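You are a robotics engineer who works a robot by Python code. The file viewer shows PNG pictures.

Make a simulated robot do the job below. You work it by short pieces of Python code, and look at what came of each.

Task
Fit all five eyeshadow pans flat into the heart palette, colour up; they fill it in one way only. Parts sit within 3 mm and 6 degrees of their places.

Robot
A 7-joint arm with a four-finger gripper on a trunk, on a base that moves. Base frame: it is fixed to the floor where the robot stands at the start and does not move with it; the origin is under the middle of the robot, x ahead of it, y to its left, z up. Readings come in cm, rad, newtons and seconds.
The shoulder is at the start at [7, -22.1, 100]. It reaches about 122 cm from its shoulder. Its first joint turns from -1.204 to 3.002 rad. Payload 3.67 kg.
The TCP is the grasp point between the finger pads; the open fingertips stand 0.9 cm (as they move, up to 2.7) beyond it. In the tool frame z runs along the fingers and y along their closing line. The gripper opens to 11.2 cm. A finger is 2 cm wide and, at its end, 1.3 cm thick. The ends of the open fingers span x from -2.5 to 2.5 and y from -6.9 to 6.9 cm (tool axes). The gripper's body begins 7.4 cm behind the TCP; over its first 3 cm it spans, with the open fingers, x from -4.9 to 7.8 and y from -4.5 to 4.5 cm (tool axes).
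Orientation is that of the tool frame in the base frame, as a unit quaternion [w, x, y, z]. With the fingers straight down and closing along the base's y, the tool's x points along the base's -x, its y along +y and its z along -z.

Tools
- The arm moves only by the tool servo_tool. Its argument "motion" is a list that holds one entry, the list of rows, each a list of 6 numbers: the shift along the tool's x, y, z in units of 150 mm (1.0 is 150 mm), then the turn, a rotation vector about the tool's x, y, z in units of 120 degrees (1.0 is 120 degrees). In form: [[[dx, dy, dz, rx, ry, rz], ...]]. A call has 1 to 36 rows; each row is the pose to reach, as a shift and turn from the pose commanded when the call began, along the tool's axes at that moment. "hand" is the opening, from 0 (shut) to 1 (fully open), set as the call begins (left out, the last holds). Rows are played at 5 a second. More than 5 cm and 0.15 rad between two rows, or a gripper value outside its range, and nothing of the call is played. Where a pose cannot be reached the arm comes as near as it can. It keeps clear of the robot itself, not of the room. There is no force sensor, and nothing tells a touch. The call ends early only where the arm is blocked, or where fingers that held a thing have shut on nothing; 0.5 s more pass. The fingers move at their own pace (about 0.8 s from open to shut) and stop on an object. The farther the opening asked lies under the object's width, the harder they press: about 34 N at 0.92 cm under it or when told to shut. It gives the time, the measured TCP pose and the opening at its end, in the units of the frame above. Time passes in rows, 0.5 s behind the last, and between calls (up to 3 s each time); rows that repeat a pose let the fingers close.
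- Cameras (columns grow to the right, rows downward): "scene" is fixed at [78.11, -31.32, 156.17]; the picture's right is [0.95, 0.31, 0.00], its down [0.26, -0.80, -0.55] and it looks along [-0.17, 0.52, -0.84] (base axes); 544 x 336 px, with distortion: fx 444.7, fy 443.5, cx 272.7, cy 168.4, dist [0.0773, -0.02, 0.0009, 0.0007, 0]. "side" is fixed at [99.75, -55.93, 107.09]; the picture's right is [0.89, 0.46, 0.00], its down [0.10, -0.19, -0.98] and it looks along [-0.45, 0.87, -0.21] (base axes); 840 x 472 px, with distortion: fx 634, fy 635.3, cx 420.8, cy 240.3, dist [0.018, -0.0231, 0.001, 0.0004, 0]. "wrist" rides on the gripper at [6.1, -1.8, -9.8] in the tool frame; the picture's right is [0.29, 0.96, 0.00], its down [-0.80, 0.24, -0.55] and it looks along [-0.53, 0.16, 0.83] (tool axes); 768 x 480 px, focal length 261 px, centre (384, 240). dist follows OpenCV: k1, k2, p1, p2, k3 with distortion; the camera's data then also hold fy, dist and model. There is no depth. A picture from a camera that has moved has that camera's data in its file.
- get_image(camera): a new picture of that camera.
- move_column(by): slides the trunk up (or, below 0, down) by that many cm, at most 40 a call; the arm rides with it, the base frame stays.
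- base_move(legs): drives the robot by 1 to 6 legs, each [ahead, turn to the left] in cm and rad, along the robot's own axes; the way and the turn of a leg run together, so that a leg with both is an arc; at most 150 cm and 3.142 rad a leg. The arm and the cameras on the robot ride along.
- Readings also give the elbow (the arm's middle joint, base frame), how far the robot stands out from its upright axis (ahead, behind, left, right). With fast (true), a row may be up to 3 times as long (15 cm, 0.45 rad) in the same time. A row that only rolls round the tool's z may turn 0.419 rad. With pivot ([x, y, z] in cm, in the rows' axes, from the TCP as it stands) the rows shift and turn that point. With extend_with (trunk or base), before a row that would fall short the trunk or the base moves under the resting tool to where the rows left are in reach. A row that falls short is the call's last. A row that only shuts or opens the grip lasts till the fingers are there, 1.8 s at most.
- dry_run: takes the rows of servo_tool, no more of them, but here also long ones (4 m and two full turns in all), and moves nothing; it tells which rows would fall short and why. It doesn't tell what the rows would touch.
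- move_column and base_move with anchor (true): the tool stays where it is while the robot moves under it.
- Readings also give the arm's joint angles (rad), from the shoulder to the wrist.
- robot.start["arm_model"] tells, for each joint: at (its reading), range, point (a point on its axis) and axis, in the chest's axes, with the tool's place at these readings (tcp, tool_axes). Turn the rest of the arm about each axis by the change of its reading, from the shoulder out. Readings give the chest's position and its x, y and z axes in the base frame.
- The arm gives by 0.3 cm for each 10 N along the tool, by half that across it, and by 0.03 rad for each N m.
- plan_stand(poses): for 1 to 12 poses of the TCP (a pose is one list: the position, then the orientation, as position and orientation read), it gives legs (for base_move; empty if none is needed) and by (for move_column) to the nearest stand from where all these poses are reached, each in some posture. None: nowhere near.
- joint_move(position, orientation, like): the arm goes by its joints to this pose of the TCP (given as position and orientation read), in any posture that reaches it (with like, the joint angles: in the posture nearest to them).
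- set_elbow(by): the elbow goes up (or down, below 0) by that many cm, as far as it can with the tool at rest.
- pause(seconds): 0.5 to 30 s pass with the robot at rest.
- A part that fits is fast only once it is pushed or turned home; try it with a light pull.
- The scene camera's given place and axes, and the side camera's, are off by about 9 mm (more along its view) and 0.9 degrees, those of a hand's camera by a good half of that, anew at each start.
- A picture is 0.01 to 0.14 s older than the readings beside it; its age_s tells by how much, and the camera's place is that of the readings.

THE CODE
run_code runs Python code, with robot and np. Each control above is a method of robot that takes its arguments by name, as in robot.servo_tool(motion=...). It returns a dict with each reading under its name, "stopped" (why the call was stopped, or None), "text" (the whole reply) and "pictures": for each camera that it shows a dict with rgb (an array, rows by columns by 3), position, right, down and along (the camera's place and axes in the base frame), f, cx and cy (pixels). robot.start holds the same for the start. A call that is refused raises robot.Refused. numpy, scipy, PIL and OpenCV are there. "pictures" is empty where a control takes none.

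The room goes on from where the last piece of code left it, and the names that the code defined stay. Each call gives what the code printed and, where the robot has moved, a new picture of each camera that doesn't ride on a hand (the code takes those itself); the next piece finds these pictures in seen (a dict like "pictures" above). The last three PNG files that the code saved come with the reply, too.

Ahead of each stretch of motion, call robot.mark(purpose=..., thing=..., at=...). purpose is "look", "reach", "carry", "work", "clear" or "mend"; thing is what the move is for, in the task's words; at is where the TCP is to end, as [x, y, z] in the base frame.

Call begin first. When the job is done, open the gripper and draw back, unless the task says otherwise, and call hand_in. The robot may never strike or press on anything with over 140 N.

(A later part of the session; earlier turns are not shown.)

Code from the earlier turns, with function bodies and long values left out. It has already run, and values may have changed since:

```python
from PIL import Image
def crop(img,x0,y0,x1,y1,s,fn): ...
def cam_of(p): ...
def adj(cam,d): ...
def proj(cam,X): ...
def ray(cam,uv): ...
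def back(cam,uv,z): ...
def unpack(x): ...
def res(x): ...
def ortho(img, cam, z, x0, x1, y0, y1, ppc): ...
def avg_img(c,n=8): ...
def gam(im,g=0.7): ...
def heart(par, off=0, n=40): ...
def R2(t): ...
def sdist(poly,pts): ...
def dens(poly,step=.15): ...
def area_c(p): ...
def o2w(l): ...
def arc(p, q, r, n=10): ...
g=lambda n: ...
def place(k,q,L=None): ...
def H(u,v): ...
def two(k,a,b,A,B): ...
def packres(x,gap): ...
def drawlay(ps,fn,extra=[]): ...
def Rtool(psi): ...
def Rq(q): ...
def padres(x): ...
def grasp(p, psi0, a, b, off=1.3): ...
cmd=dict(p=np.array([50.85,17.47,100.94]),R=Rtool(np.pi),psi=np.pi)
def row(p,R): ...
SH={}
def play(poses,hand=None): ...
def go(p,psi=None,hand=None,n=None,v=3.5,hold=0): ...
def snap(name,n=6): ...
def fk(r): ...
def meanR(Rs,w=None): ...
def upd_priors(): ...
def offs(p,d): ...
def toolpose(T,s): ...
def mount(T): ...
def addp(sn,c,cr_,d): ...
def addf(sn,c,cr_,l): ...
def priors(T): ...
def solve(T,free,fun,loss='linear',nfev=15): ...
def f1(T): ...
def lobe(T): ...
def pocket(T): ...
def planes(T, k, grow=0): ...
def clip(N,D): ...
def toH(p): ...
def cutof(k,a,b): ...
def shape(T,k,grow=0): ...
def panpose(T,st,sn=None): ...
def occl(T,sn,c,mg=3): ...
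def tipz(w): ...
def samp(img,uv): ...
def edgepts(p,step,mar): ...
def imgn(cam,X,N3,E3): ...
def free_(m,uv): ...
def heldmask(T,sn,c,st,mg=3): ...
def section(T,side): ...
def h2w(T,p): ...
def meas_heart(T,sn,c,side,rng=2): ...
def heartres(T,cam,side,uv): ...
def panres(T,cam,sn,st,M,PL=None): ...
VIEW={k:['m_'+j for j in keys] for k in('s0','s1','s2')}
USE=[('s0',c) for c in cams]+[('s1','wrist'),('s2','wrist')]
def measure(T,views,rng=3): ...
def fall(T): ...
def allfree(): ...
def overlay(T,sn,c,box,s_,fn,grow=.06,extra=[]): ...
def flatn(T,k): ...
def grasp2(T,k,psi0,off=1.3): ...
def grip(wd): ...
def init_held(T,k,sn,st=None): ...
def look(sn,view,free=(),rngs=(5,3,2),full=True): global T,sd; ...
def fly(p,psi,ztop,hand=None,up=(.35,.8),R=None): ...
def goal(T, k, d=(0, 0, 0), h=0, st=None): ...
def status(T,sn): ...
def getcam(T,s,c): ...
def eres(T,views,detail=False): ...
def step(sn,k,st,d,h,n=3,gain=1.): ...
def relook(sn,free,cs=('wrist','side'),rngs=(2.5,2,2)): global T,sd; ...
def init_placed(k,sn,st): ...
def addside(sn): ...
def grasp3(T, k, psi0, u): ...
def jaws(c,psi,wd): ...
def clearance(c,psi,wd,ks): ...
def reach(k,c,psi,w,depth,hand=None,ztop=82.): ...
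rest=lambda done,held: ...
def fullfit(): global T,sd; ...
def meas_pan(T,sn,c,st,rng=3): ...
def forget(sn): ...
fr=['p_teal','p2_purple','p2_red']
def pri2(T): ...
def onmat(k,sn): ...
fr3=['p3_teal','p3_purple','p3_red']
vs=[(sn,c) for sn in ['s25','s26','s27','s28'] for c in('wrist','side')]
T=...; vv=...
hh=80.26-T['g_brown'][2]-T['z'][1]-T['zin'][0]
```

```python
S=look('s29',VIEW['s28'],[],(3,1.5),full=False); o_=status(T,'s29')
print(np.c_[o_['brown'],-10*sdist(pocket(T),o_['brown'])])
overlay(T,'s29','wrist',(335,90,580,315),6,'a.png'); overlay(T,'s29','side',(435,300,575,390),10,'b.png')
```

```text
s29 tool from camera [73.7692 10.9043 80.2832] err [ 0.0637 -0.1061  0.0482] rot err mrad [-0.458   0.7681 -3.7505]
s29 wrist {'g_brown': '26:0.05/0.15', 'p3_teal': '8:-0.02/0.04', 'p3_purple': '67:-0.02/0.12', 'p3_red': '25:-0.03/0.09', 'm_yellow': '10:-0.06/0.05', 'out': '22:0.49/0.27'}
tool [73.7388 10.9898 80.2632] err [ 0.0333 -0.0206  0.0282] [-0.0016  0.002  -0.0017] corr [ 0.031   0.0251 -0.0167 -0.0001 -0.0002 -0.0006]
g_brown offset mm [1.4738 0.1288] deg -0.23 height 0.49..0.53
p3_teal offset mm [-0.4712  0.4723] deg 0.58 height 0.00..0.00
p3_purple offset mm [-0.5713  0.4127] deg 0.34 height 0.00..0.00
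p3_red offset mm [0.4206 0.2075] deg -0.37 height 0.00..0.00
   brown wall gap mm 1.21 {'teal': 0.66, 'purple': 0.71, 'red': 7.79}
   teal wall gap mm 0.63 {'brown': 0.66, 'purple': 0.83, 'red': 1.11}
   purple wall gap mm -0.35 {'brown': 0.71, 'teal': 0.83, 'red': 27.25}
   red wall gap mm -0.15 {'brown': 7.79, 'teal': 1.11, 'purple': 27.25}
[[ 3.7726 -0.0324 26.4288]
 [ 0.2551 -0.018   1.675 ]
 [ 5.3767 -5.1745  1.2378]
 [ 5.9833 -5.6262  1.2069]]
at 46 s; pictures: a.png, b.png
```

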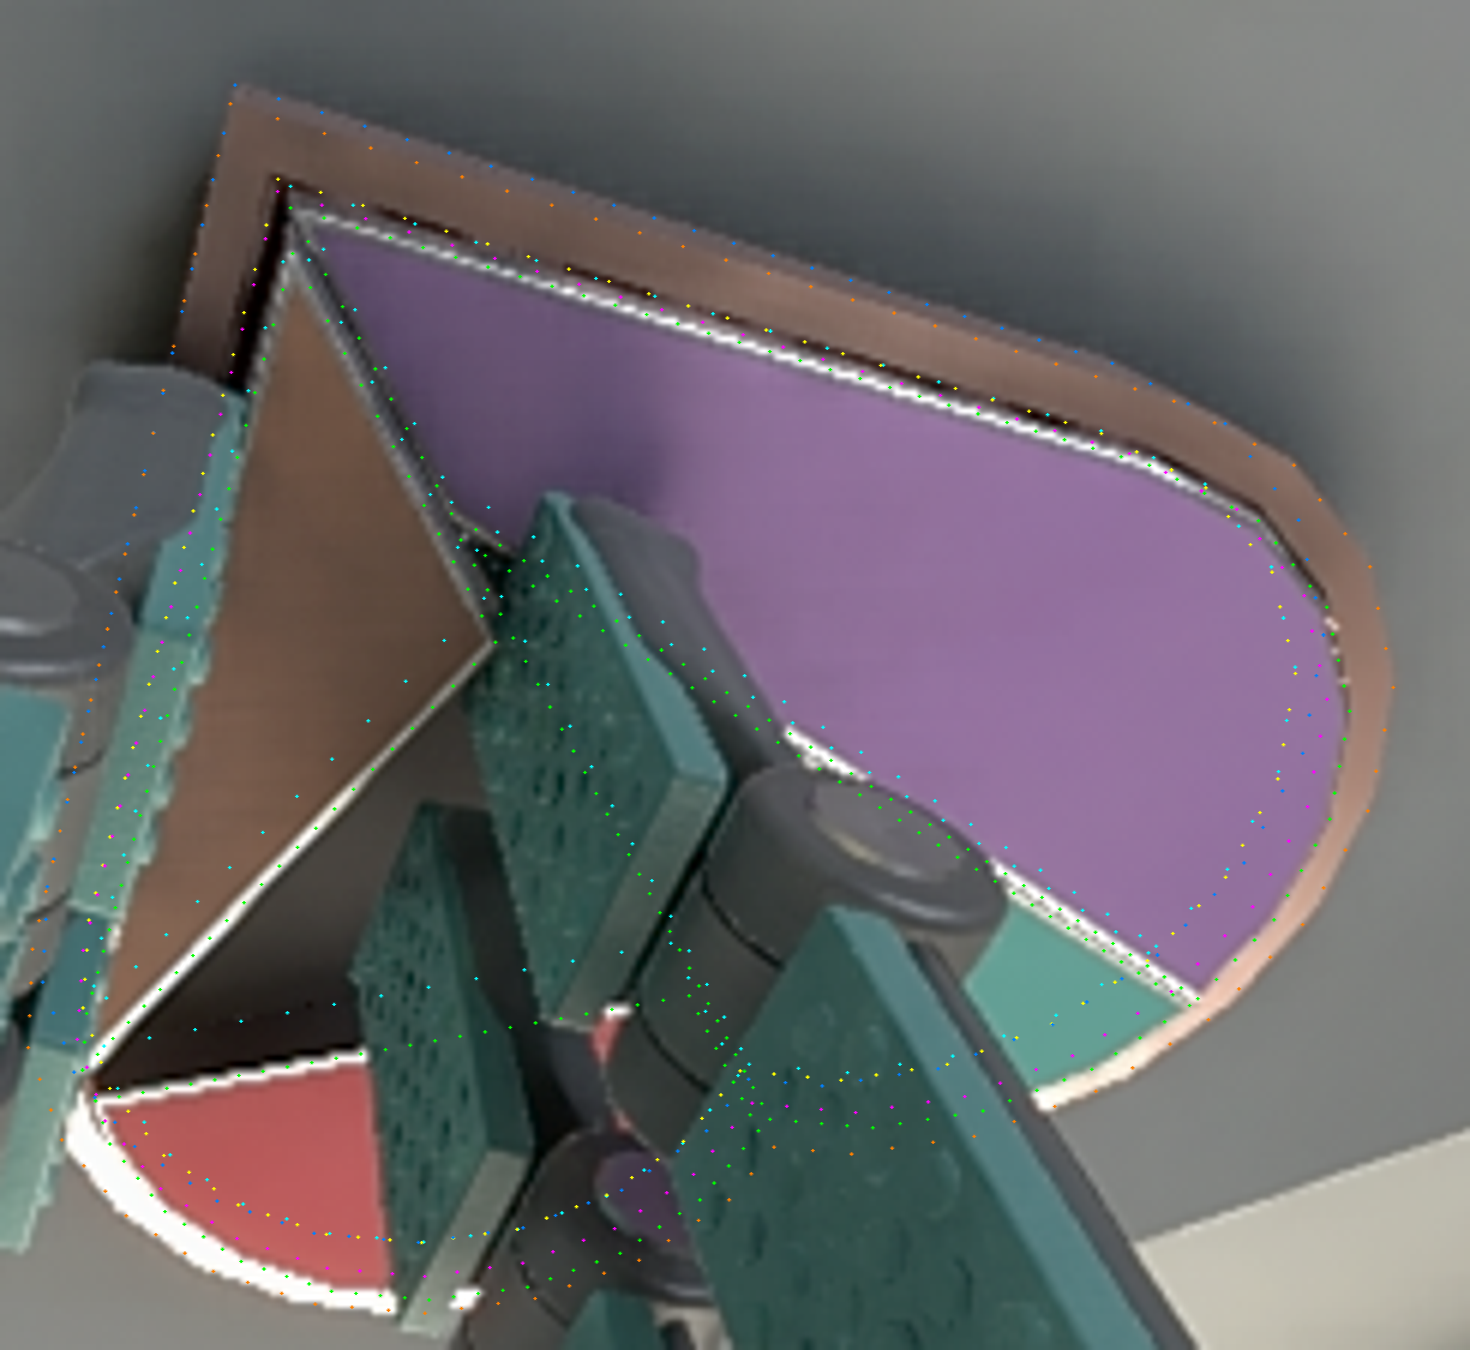

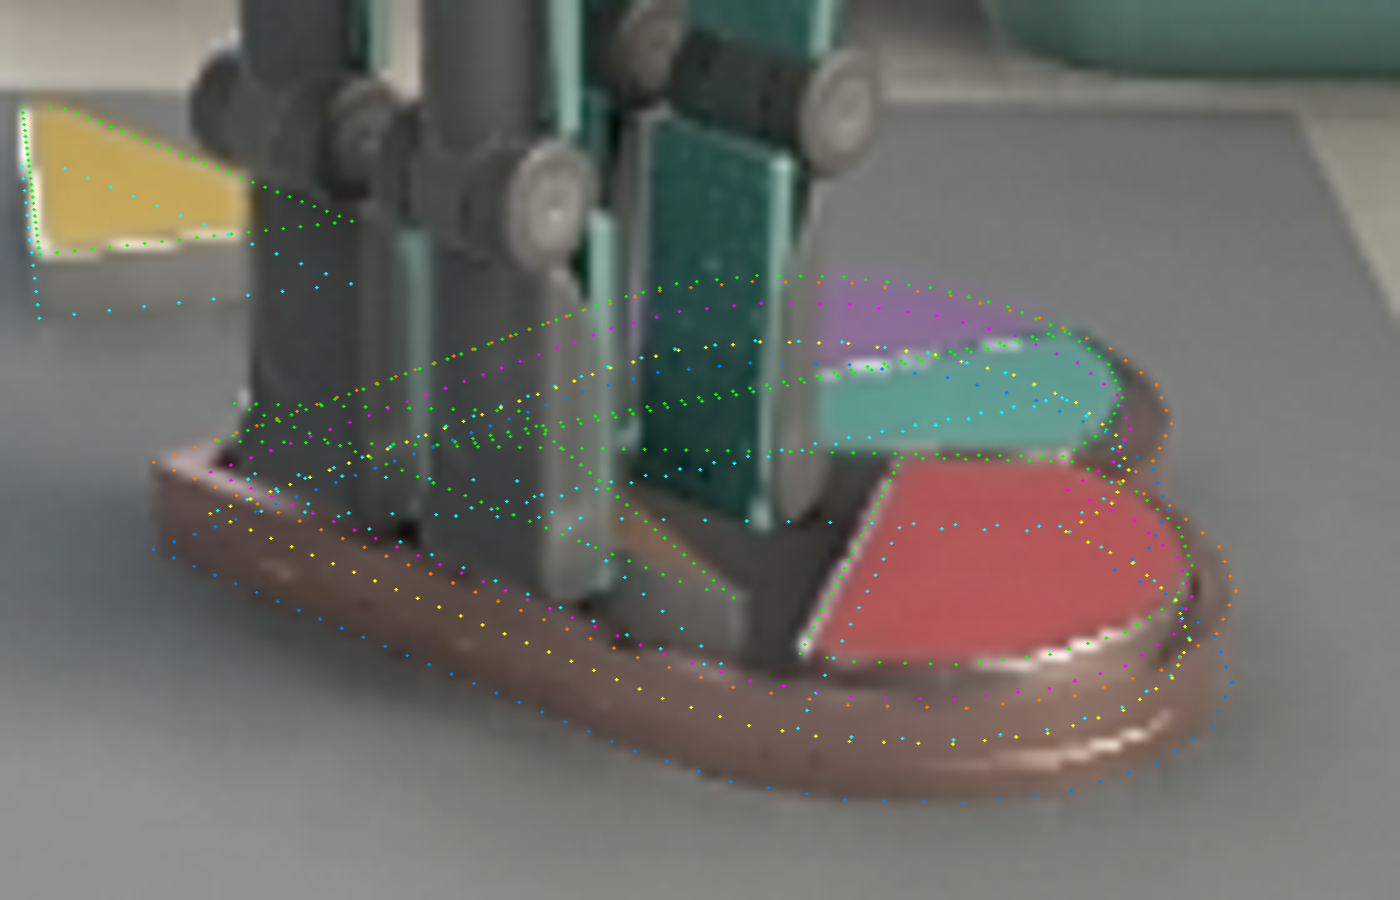

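```python
r=step('s29','brown','g_brown',(-.085,.035,0.0),hh-.01,n=2,gain=1)
```

```text
move [-0.2215 -0.0745 -0.0143] 0.0040766673494117
t 46.3 stopped None pos [73.54, 10.85, 80.25] err [ 0.056  -0.0859  0.0293] rot err [ 0.0004  0.002  -0.0038] grip 2.53 j [2.149, 0.103, 0.846, 1.618, -0.908, -1.005, 1.471]
at 46 s; pictures: scene, side
```

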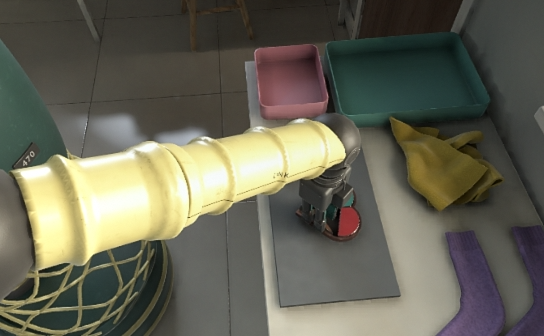

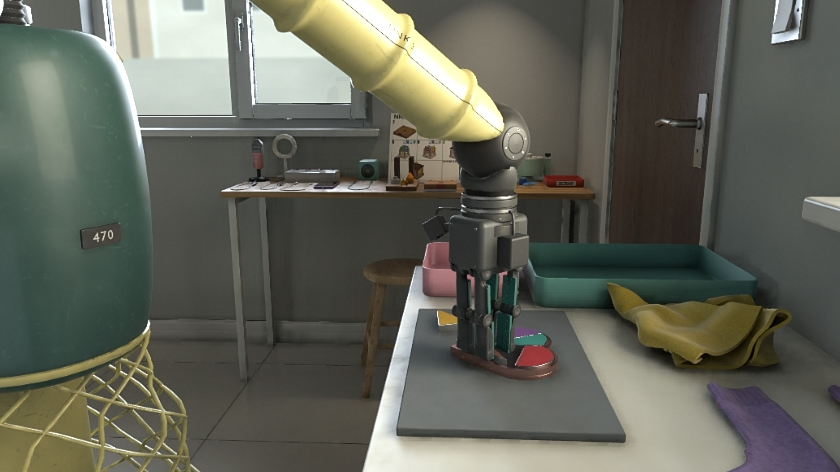

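```python
S=look('s30',VIEW['s28'],[],(3,1.5),full=False); o_=status(T,'s30')
print(np.c_[o_['brown'],-10*sdist(pocket(T),o_['brown'])])
overlay(T,'s30','wrist',(335,90,580,315),6,'a.png'); overlay(T,'s30','side',(435,300,575,390),10,'b.png')
```

```text
s30 tool from camera [73.4863 10.7305 80.3421] err [ 0.0024 -0.2054  0.1214] rot err mrad [-1.3154  1.0101 -8.6854]
s30 wrist {'g_brown': '25:0.05/0.17', 'p3_teal': '6:-0.01/0.01', 'p3_purple': '67:-0.01/0.12', 'p3_red': '25:-0.04/0.11', 'm_yellow': '12:-0.07/0.05', 'out': '18:0.45/0.28'}
tool [73.5107 10.8887 80.2764] err [ 0.0267 -0.0473  0.0558] [-0.0014  0.0017 -0.0057] corr [ 0.0293  0.0683 -0.0429  0.0001  0.     -0.0008]
g_brown offset mm [-1.0144  0.1471] deg -0.23 height 0.50..0.54
p3_teal offset mm [-0.4712  0.4723] deg 0.58 height 0.00..0.00
p3_purple offset mm [-0.5713  0.4127] deg 0.34 height 0.00..0.00
p3_red offset mm [0.4206 0.2075] deg -0.37 height 0.00..0.00
   brown wall gap mm -0.36 {'teal': 0.65, 'purple': 0.69, 'red': 10.18}
   teal wall gap mm 0.63 {'brown': 0.65, 'purple': 0.83, 'red': 1.11}
   purple wall gap mm -0.35 {'brown': 0.69, 'teal': 0.83, 'red': 27.25}
   red wall gap mm -0.15 {'brown': 10.18, 'teal': 1.11, 'purple': 27.25}
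[[ 3.5239 -0.0304 24.6851]
 [ 0.0064 -0.0163 -0.0702]
 [ 5.1283 -5.1725 -0.363 ]
 [ 5.7349 -5.6242 -0.2516]]
at 46 s; pictures: a.png, b.png
```

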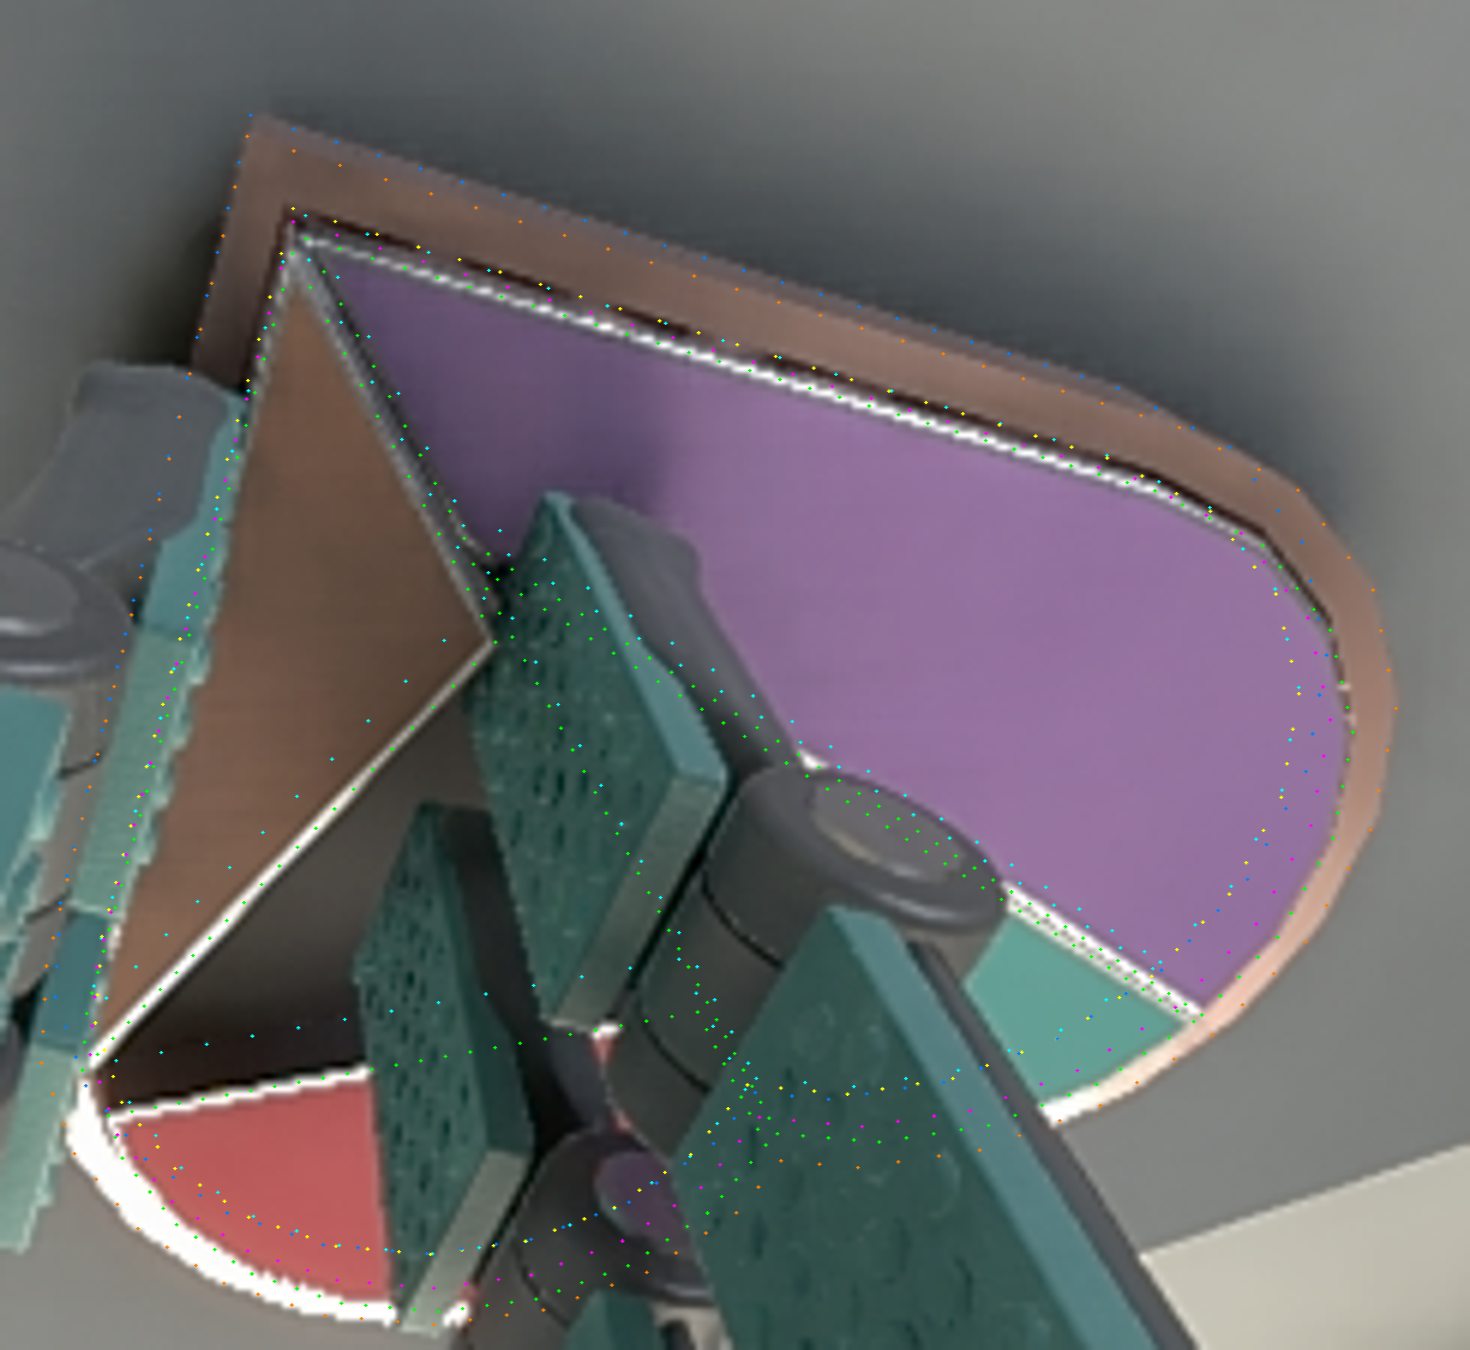

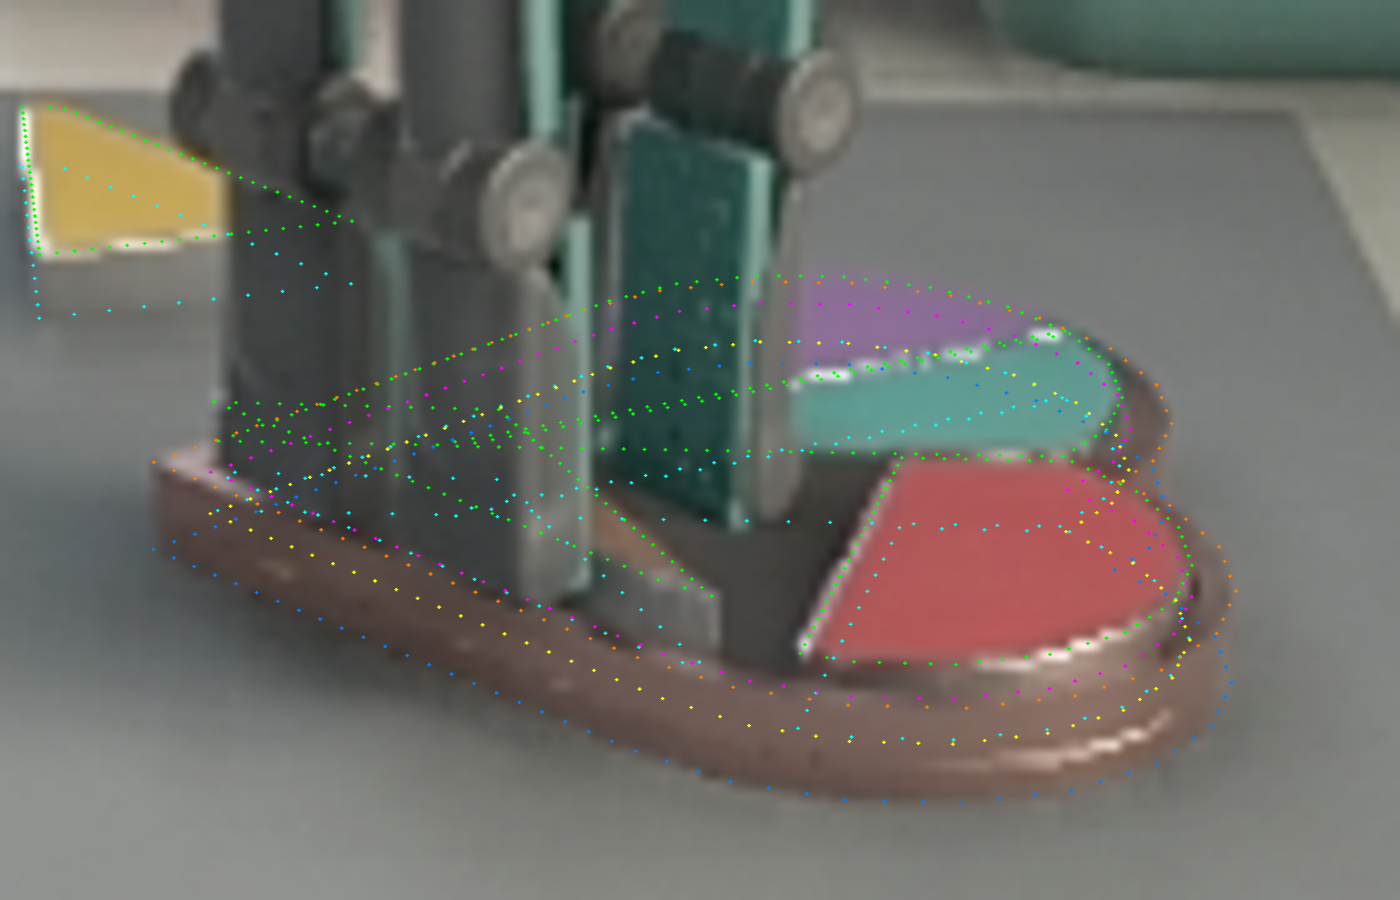

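```python
r=go(cmd['p']+[.012,.035,-.01],cmd['psi']+.005,n=1)
S=look('s31',VIEW['s28'],[],(3,1.5),full=False); o_=status(T,'s31')
print(np.c_[o_['brown'],-10*sdist(pocket(T),o_['brown'])])
```

```text
t 46.6 stopped None pos [73.55, 10.84, 80.22] err [ 0.054  -0.1309  0.0093] rot err [-0.0016  0.0023 -0.0006] grip 2.53 j [2.147, 0.105, 0.848, 1.618, -0.909, -1.005, 1.463]
s31 tool from camera [73.5354 10.8643 80.1377] err [ 0.0394 -0.1066 -0.073 ] rot err mrad [ 0.0028  1.5976 -4.0925]
s31 wrist {'g_brown': '25:0.05/0.17', 'p3_teal': '5:-0.03/0.02', 'p3_purple': '69:-0.03/0.13', 'p3_red': '25:-0.00/0.10', 'm_yellow': '13:-0.09/0.08', 'out': '20:0.41/0.25'}
tool [73.5197 10.8715 80.2455] err [ 0.0237 -0.0995  0.0349] [-0.0011  0.0024 -0.0016] corr [ 0.0196  0.0136  0.016  -0.0007 -0.     -0.0002]
g_brown offset mm [-1.009 -0.074] deg 0.29 height 0.47..0.52
p3_teal offset mm [-0.4712  0.4723] deg 0.58 height 0.00..0.00
p3_purple offset mm [-0.5713  0.4127] deg 0.34 height 0.00..0.00
p3_red offset mm [0.4206 0.2075] deg -0.37 height 0.00..0.00
   brown wall gap mm -0.54 {'teal': 0.88, 'purple': 1.18, 'red': 9.86}
   teal wall gap mm 0.63 {'brown': 0.88, 'purple': 0.83, 'red': 1.11}
   purple wall gap mm -0.35 {'brown': 1.18, 'teal': 0.83, 'red': 27.25}
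   red wall gap mm -0.15 {'brown': 9.86, 'teal': 1.11, 'purple': 27.25}
[[ 3.5072 -0.0482 24.4412]
 [-0.0103 -0.066  -0.5392]
 [ 5.1581 -5.1756 -0.1743]
 [ 5.7688 -5.6217 -0.0309]]
at 47 s; pictures: scene, side
```

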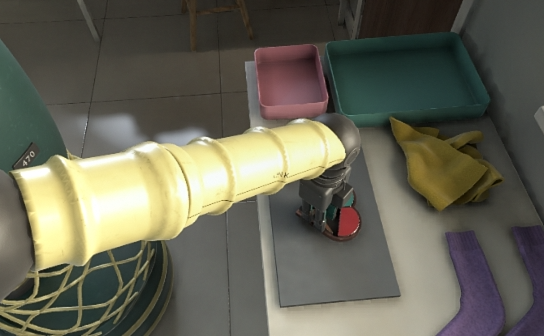

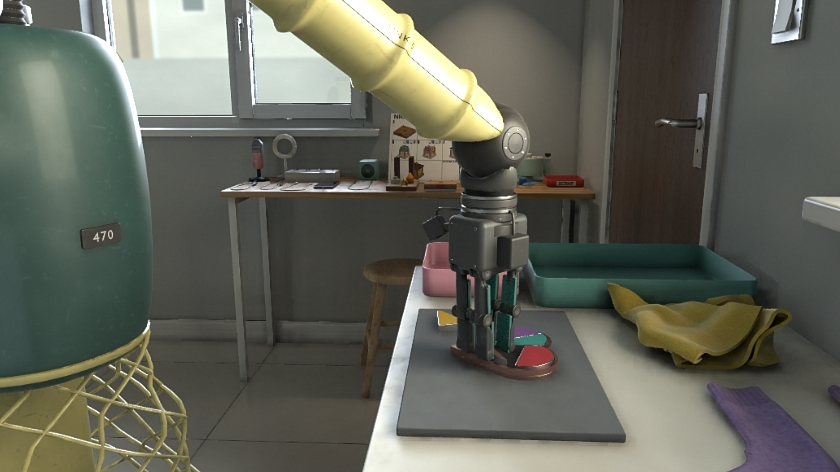

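```python
forget('s31')
S=look('s31',VIEW['s28'],[],(3,1.5),full=False); o_=status(T,'s31')
print(np.c_[o_['brown'],-10*sdist(pocket(T),o_['brown'])])
ims=[np.array(Image.fromarray(gam(SH[sn]['wrist']['rgb'],.5)[100:170,360:410]).resize((550,770),Image.BICUBIC)) for sn in['s29','s30','s31']]
Image.fromarray(np.hstack(ims)).save('a.png'); overlay(T,'s31','wrist',(355,100,425,170),16,'b.png',grow=.07)
```

```text
s31 tool from camera [73.5354 10.8643 80.1377] err [ 0.0394 -0.1066 -0.073 ] rot err mrad [ 0.0028  1.5976 -4.0925]
s31 wrist {'g_brown': '26:0.06/0.14', 'p3_teal': '5:-0.00/0.04', 'p3_purple': '69:-0.02/0.14', 'p3_red': '25:-0.04/0.11', 'm_yellow': '13:-0.10/0.08', 'out': '21:0.42/0.25'}
tool [73.5204 10.8711 80.2467] err [ 0.0244 -0.0998  0.036 ] [-0.0012  0.0025 -0.0016] corr [ 0.0203  0.0133  0.0171 -0.0008  0.0001 -0.0002]
g_brown offset mm [-1.0075 -0.0815] deg 0.29 height 0.47..0.52
p3_teal offset mm [-0.4712  0.4723] deg 0.58 height 0.00..0.00
p3_purple offset mm [-0.5713  0.4127] deg 0.34 height 0.00..0.00
p3_red offset mm [0.4206 0.2075] deg -0.37 height 0.00..0.00
   brown wall gap mm -0.55 {'teal': 0.89, 'purple': 1.19, 'red': 9.86}
   teal wall gap mm 0.63 {'brown': 0.89, 'purple': 0.83, 'red': 1.11}
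   purple wall gap mm -0.35 {'brown': 1.19, 'teal': 0.83, 'red': 27.25}
   red wall gap mm -0.15 {'brown': 9.86, 'teal': 1.11, 'purple': 27.25}
[[ 3.5072 -0.049  24.4354]
 [-0.0103 -0.0669 -0.546 ]
 [ 5.1582 -5.1763 -0.1783]
 [ 5.769  -5.6224 -0.0355]]
at 47 s; pictures: a.png, b.png
```

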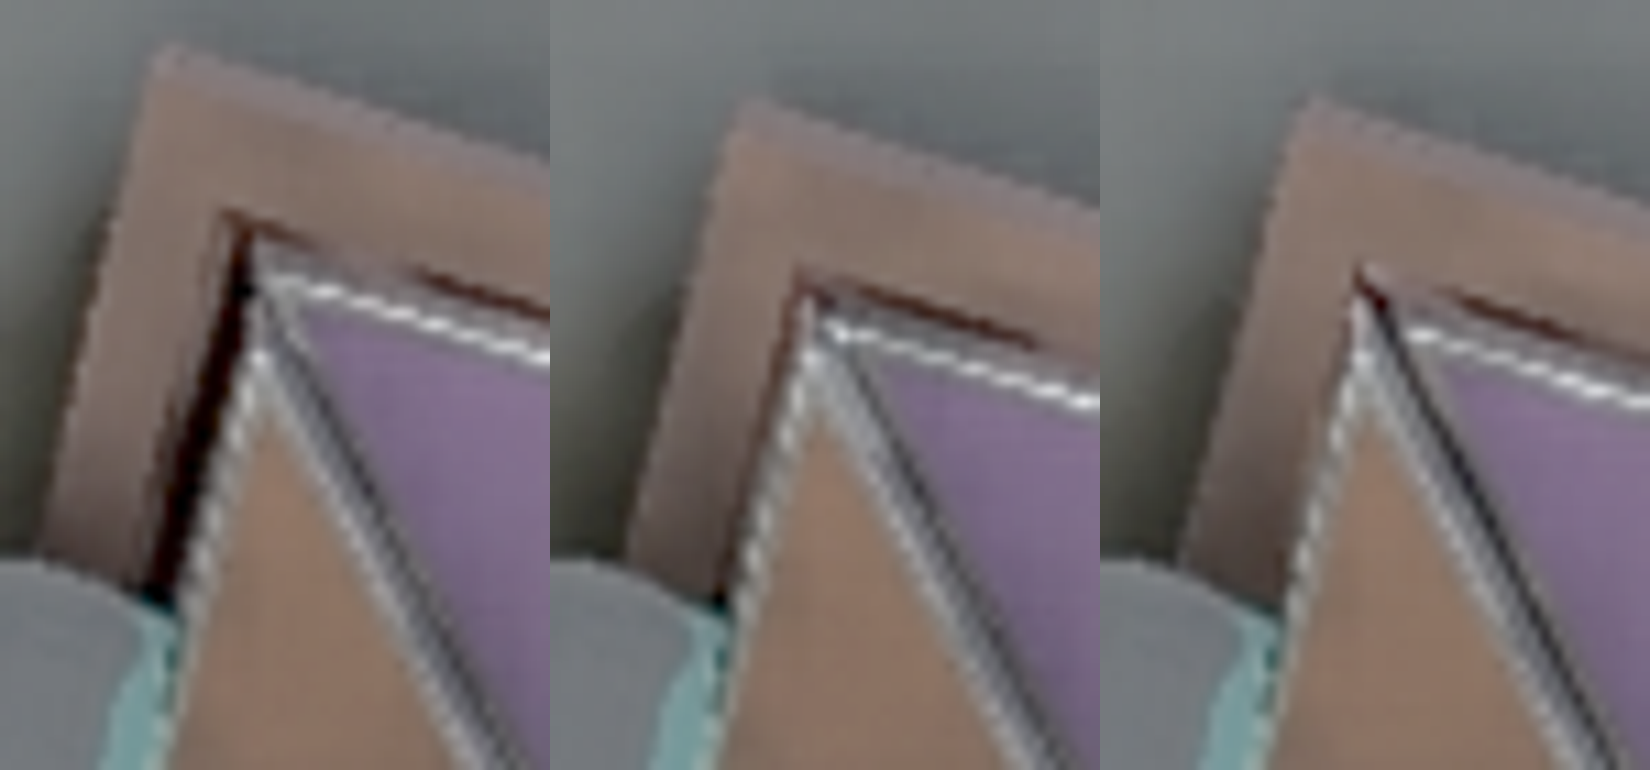

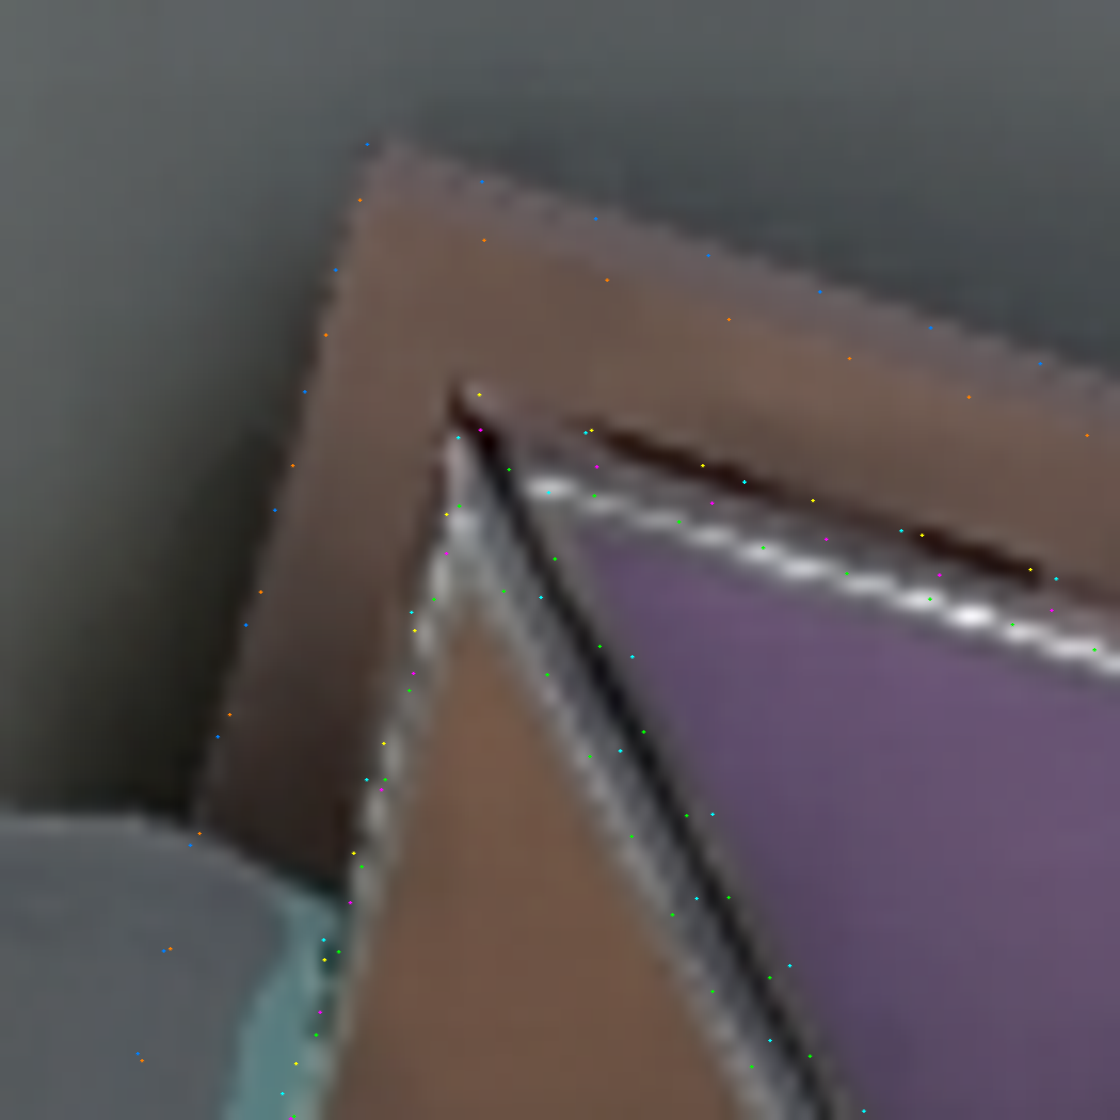

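```python
r=go(cmd['p']+[0,.04,.015],cmd['psi']-.001,n=1)
S=look('s32',VIEW['s28'],[],(3,1.5),full=False); o_=status(T,'s32')
print(np.c_[o_['brown'],-10*sdist(pocket(T),o_['brown'])])
ims=[np.array(Image.fromarray(gam(SH[sn]['wrist']['rgb'],.5)[100:170,360:410]).resize((550,770),Image.BICUBIC)) for sn in['s30','s31','s32']]
Image.fromarray(np.hstack(ims)).save('a.png')
```

```text
t 47.0 stopped None pos [73.61, 11.02, 80.28] err [0.114  0.0091 0.0543] rot err [-0.0016  0.0023 -0.0016] grip 2.53 j [2.145, 0.103, 0.848, 1.613, -0.908, -1.007, 1.463]
s32 tool from camera [73.6579 10.9628 80.2163] err [ 0.1619 -0.0481 -0.0094] rot err mrad [ 0.0035  0.2364 -4.9014]
s32 wrist {'g_brown': '26:0.07/0.17', 'p3_teal': '5:-0.06/0.05', 'p3_purple': '66:-0.01/0.14', 'p3_red': '26:-0.08/0.10', 'm_yellow': '12:0.01/0.06', 'out': '26:0.37/0.42'}
tool [73.6182 10.9771 80.2403] err [ 0.1222 -0.0338  0.0147] [-0.0018  0.0019 -0.0017] corr [ 0.0156  0.0026 -0.0211 -0.0009 -0.0004  0.0007]
g_brown offset mm [0.3267 0.4693] deg 0.23 height 0.47..0.51
p3_teal offset mm [-0.4712  0.4723] deg 0.58 height 0.00..0.00
p3_purple offset mm [-0.5713  0.4127] deg 0.34 height 0.00..0.00
p3_red offset mm [0.4206 0.2075] deg -0.37 height 0.00..0.00
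   brown wall gap mm 0.82 {'teal': 0.35, 'purple': 0.62, 'red': 8.76}
   teal wall gap mm 0.63 {'brown': 0.35, 'purple': 0.83, 'red': 1.11}
   purple wall gap mm -0.35 {'brown': 0.62, 'teal': 0.83, 'red': 27.25}
   red wall gap mm -0.15 {'brown': 8.76, 'teal': 1.11, 'purple': 27.25}
[[ 3.643   0.005  25.7067]
 [ 0.1255 -0.0089  0.8233]
 [ 5.2883 -5.1241  1.1095]
 [ 5.8985 -5.571   1.1478]]
at 47 s; pictures: scene, side, a.png
```

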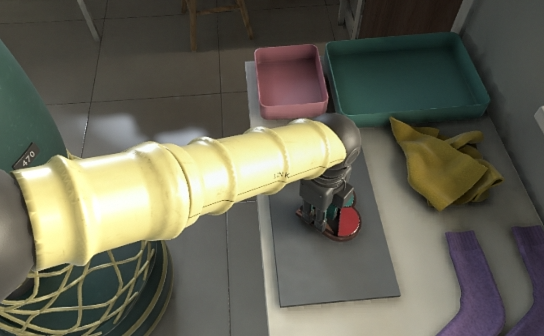

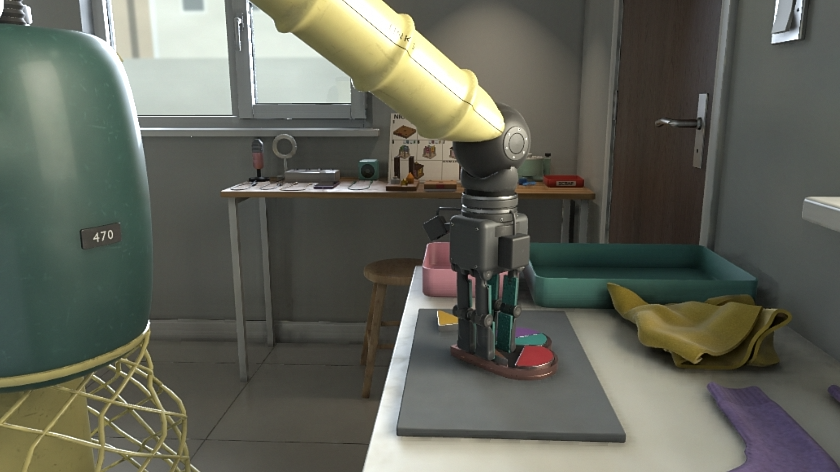

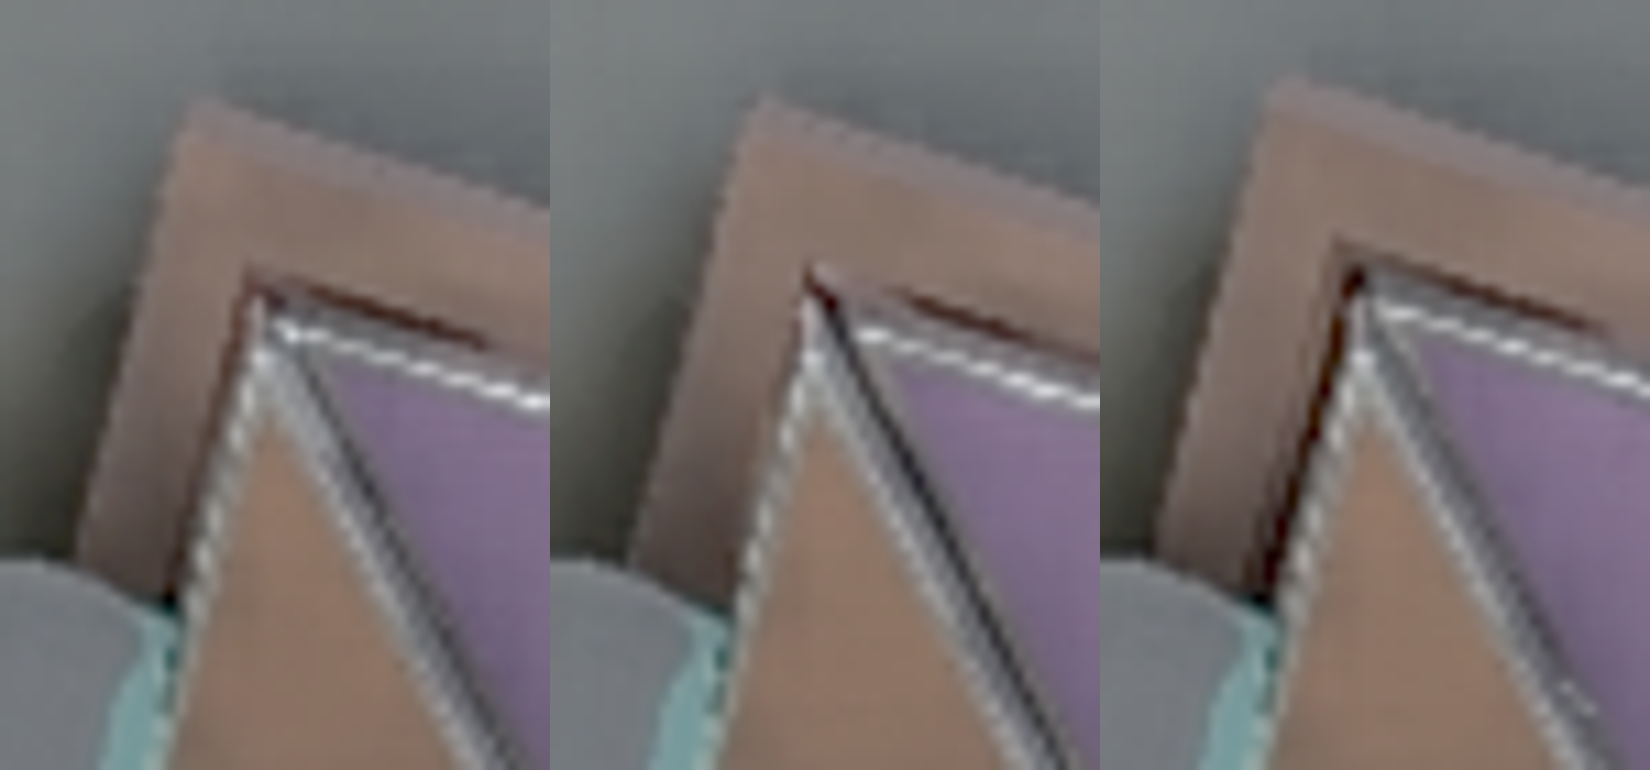

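```python
forget('s32')
S=look('s32',VIEW['s28'],[],(3,1.5),full=False); o_=status(T,'s32')
gp=-10*sdist(pocket(T),o_['brown']); print(gp)
if gp.min()>.55:
    r=go(cmd['p']+[-.035,-.01,0],n=1)
    S=look('s33',VIEW['s28'],[],(3,1.5),full=False); o_=status(T,'s33')
    print(np.c_[o_['brown'],-10*sdist(pocket(T),o_['brown'])])
    ims=[np.array(Image.fromarray(gam(SH[sn]['wrist']['rgb'],.5)[100:170,360:410]).resize((550,770),Image.BICUBIC)) for sn in['s30','s32','s33']]
    Image.fromarray(np.hstack(ims)).save('a.png')
```

```text
s32 tool from camera [73.6579 10.9628 80.2163] err [ 0.1619 -0.0481 -0.0094] rot err mrad [ 0.0035  0.2364 -4.9014]
s32 wrist {'g_brown': '26:0.10/0.17', 'p3_teal': '5:-0.07/0.03', 'p3_purple': '64:0.01/0.13', 'p3_red': '25:-0.05/0.09', 'm_yellow': '12:-0.01/0.06', 'out': '19:0.45/0.44'}
tool [73.6177 10.9771 80.2397] err [ 0.1218 -0.0339  0.014 ] [-0.0017  0.002  -0.0017] corr [ 0.0152  0.0026 -0.0218 -0.0009 -0.0004  0.0008]
g_brown offset mm [0.322  0.4721] deg 0.23 height 0.47..0.51
p3_teal offset mm [-0.4712  0.4723] deg 0.58 height 0.00..0.00
p3_purple offset mm [-0.5713  0.4127] deg 0.34 height 0.00..0.00
p3_red offset mm [0.4206 0.2075] deg -0.37 height 0.00..0.00
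   brown wall gap mm 0.82 {'teal': 0.34, 'purple': 0.61, 'red': 8.76}
   teal wall gap mm 0.63 {'brown': 0.34, 'purple': 0.83, 'red': 1.11}
   purple wall gap mm -0.35 {'brown': 0.61, 'teal': 0.83, 'red': 27.25}
   red wall gap mm -0.15 {'brown': 8.76, 'teal': 1.11, 'purple': 27.25}
[25.7     0.8205  1.1102  1.1497]
t 47.4 stopped None pos [73.52, 11.0, 80.3] err [ 0.059  -0.0009  0.0743] rot err [-0.0016  0.0023  0.0004] grip 2.53 j [2.147, 0.103, 0.848, 1.616, -0.908, -1.005, 1.463]
s33 tool from camera [73.5483 10.9135 80.26  ] err [ 0.0873 -0.0874  0.0344] rot err mrad [-1.1266  1.3055 -3.0464]
s33 wrist {'g_brown': '25:0.06/0.13', 'p3_teal': '5:-0.02/0.05', 'p3_purple': '63:0.00/0.14', 'p3_red': '26:-0.06/0.10', 'm_yellow': '12:-0.01/0.05', 'out': '24:0.43/0.36'}
tool [73.544  10.9506 80.291 ] err [ 0.083  -0.0503  0.0654] [-0.0012  0.0014 -0.0009] corr [ 0.041  -0.0145 -0.0184 -0.0005 -0.0007 -0.0004]
g_brown offset mm [-0.4412  0.5363] deg 0.27 height 0.52..0.56
p3_teal offset mm [-0.4712  0.4723] deg 0.58 height 0.00..0.00
p3_purple offset mm [-0.5713  0.4127] deg 0.34 height 0.00..0.00
p3_red offset mm [0.4206 0.2075] deg -0.37 height 0.00..0.00
   brown wall gap mm 0.31 {'teal': 0.28, 'purple': 0.57, 'red': 9.49}
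   teal wall gap mm 0.63 {'brown': 0.28, 'purple': 0.83, 'red': 1.11}
   purple wall gap mm -0.35 {'brown': 0.57, 'teal': 0.83, 'red': 27.25}
   red wall gap mm -0.15 {'brown': 9.49, 'teal': 1.11, 'purple': 27.25}
[[ 3.5653  0.0122 25.1062]
 [ 0.0478 -0.0045  0.3059]
 [ 5.2147 -5.1156  0.65  ]
 [ 5.8252 -5.5619  0.7856]]
at 47 s; pictures: scene, side, a.png
```

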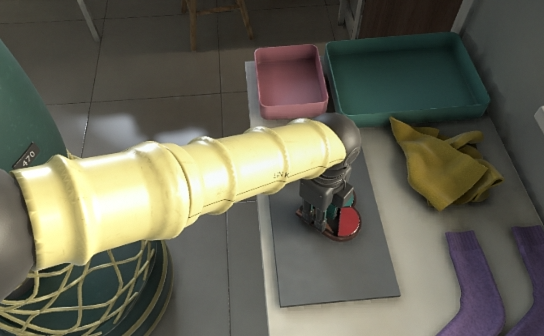

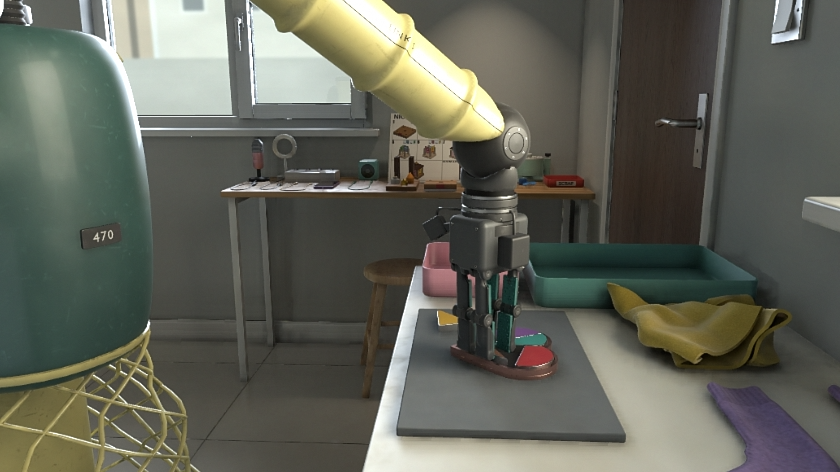

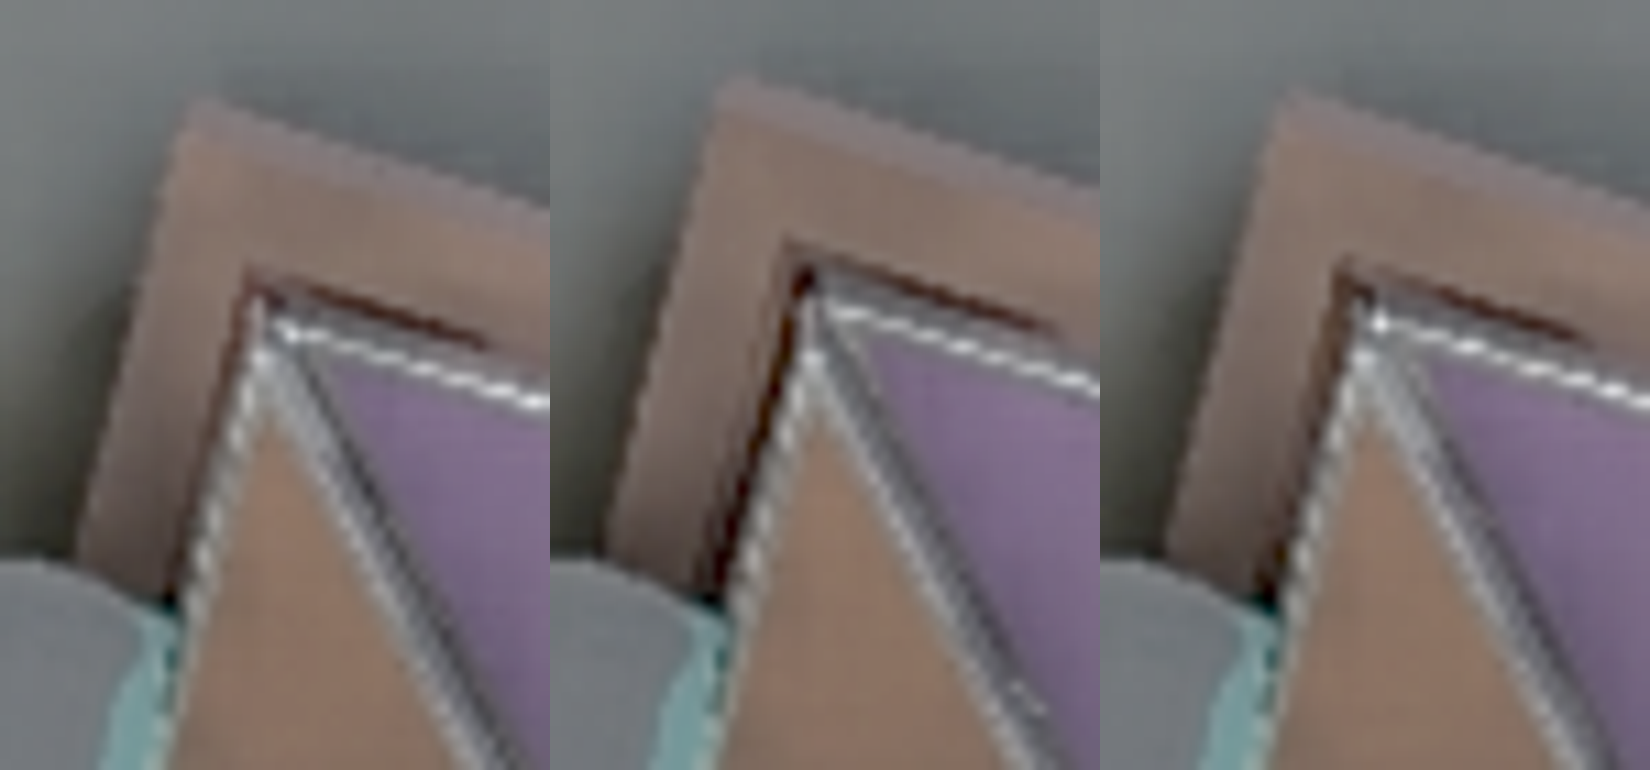

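```python
robot.mark(purpose='clear',thing='brown eyeshadow pan',at=[float(cmd['p'][0]),float(cmd['p'][1]),82.])
r=grip(3.7)
init_placed('brown','s33','g_brown')
S=look('s34',['p_brown']+fr3+['m_yellow'],['p_brown'],(3,1.5),full=False); o_=status(T,'s34')
overlay(T,'s34','wrist',(320,90,580,315),6,'a.png'); overlay(T,'s34','side',(435,300,575,390),10,'b.png')
for ps0 in [119]:
    c,psi,w,lp=grasp3(T,'yellow',ps0,0); print(c,np.degrees(psi),w,lp,clearance(c,psi,5.6,['yellow']))
```

```text
t 48.0 stopped None pos [73.55, 10.98, 80.28] err [ 0.089  -0.0209  0.0543] rot err [-0.0016  0.0023  0.0004] grip 3.71 j [2.147, 0.103, 0.848, 1.616, -0.908, -1.005, 1.463]
s34 tool from camera [73.573  10.8942 80.2366] err [ 0.112  -0.1067  0.0109] rot err mrad [-1.0308  1.842  -3.0891]
s34 wrist {'p_brown': '36:-0.02/0.13', 'p3_purple': '66:-0.08/0.13', 'p3_red': '31:-0.00/0.12', 'm_yellow': '12:-0.08/0.06', 'out': '27:0.26/0.27'}
tool [73.5651 10.9194 80.2761] err [ 0.1041 -0.0815  0.0504] [-0.0005  0.0025 -0.0007] corr [ 0.0432 -0.0331 -0.0167  0.0001  0.0003 -0.0002]
p_brown [73.121  10.6917  0.4221] [0.0076 0.0057 0.0018]
p_brown offset mm [-0.9315  0.6293] deg -0.11 height 0.00..0.00
p3_teal offset mm [-0.4712  0.4723] deg 0.58 height 0.00..0.00
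p3_purple offset mm [-0.5713  0.4127] deg 0.34 height 0.00..0.00
p3_red offset mm [0.4206 0.2075] deg -0.37 height 0.00..0.00
   brown wall gap mm -0.06 {'teal': 0.19, 'purple': 0.28, 'red': 10.13}
   teal wall gap mm 0.63 {'brown': 0.19, 'purple': 0.83, 'red': 1.11}
   purple wall gap mm -0.35 {'brown': 0.28, 'teal': 0.83, 'red': 27.25}
   red wall gap mm -0.15 {'brown': 10.13, 'teal': 1.11, 'purple': 27.25}
[64.7928 20.7255] 118.37070649393323 4.390294785299512 [[-2.6807 -2.1951]
 [-1.4232  2.1951]
 [ 3.4166 -1.5564]
 [ 3.4951 -1.7671]
 [ 3.5132 -2.1951]] {'yellow': [0.61, 0.6], 'palette': [2.93, 7.28]}
at 48 s; pictures: scene, side, a.png, b.png
```

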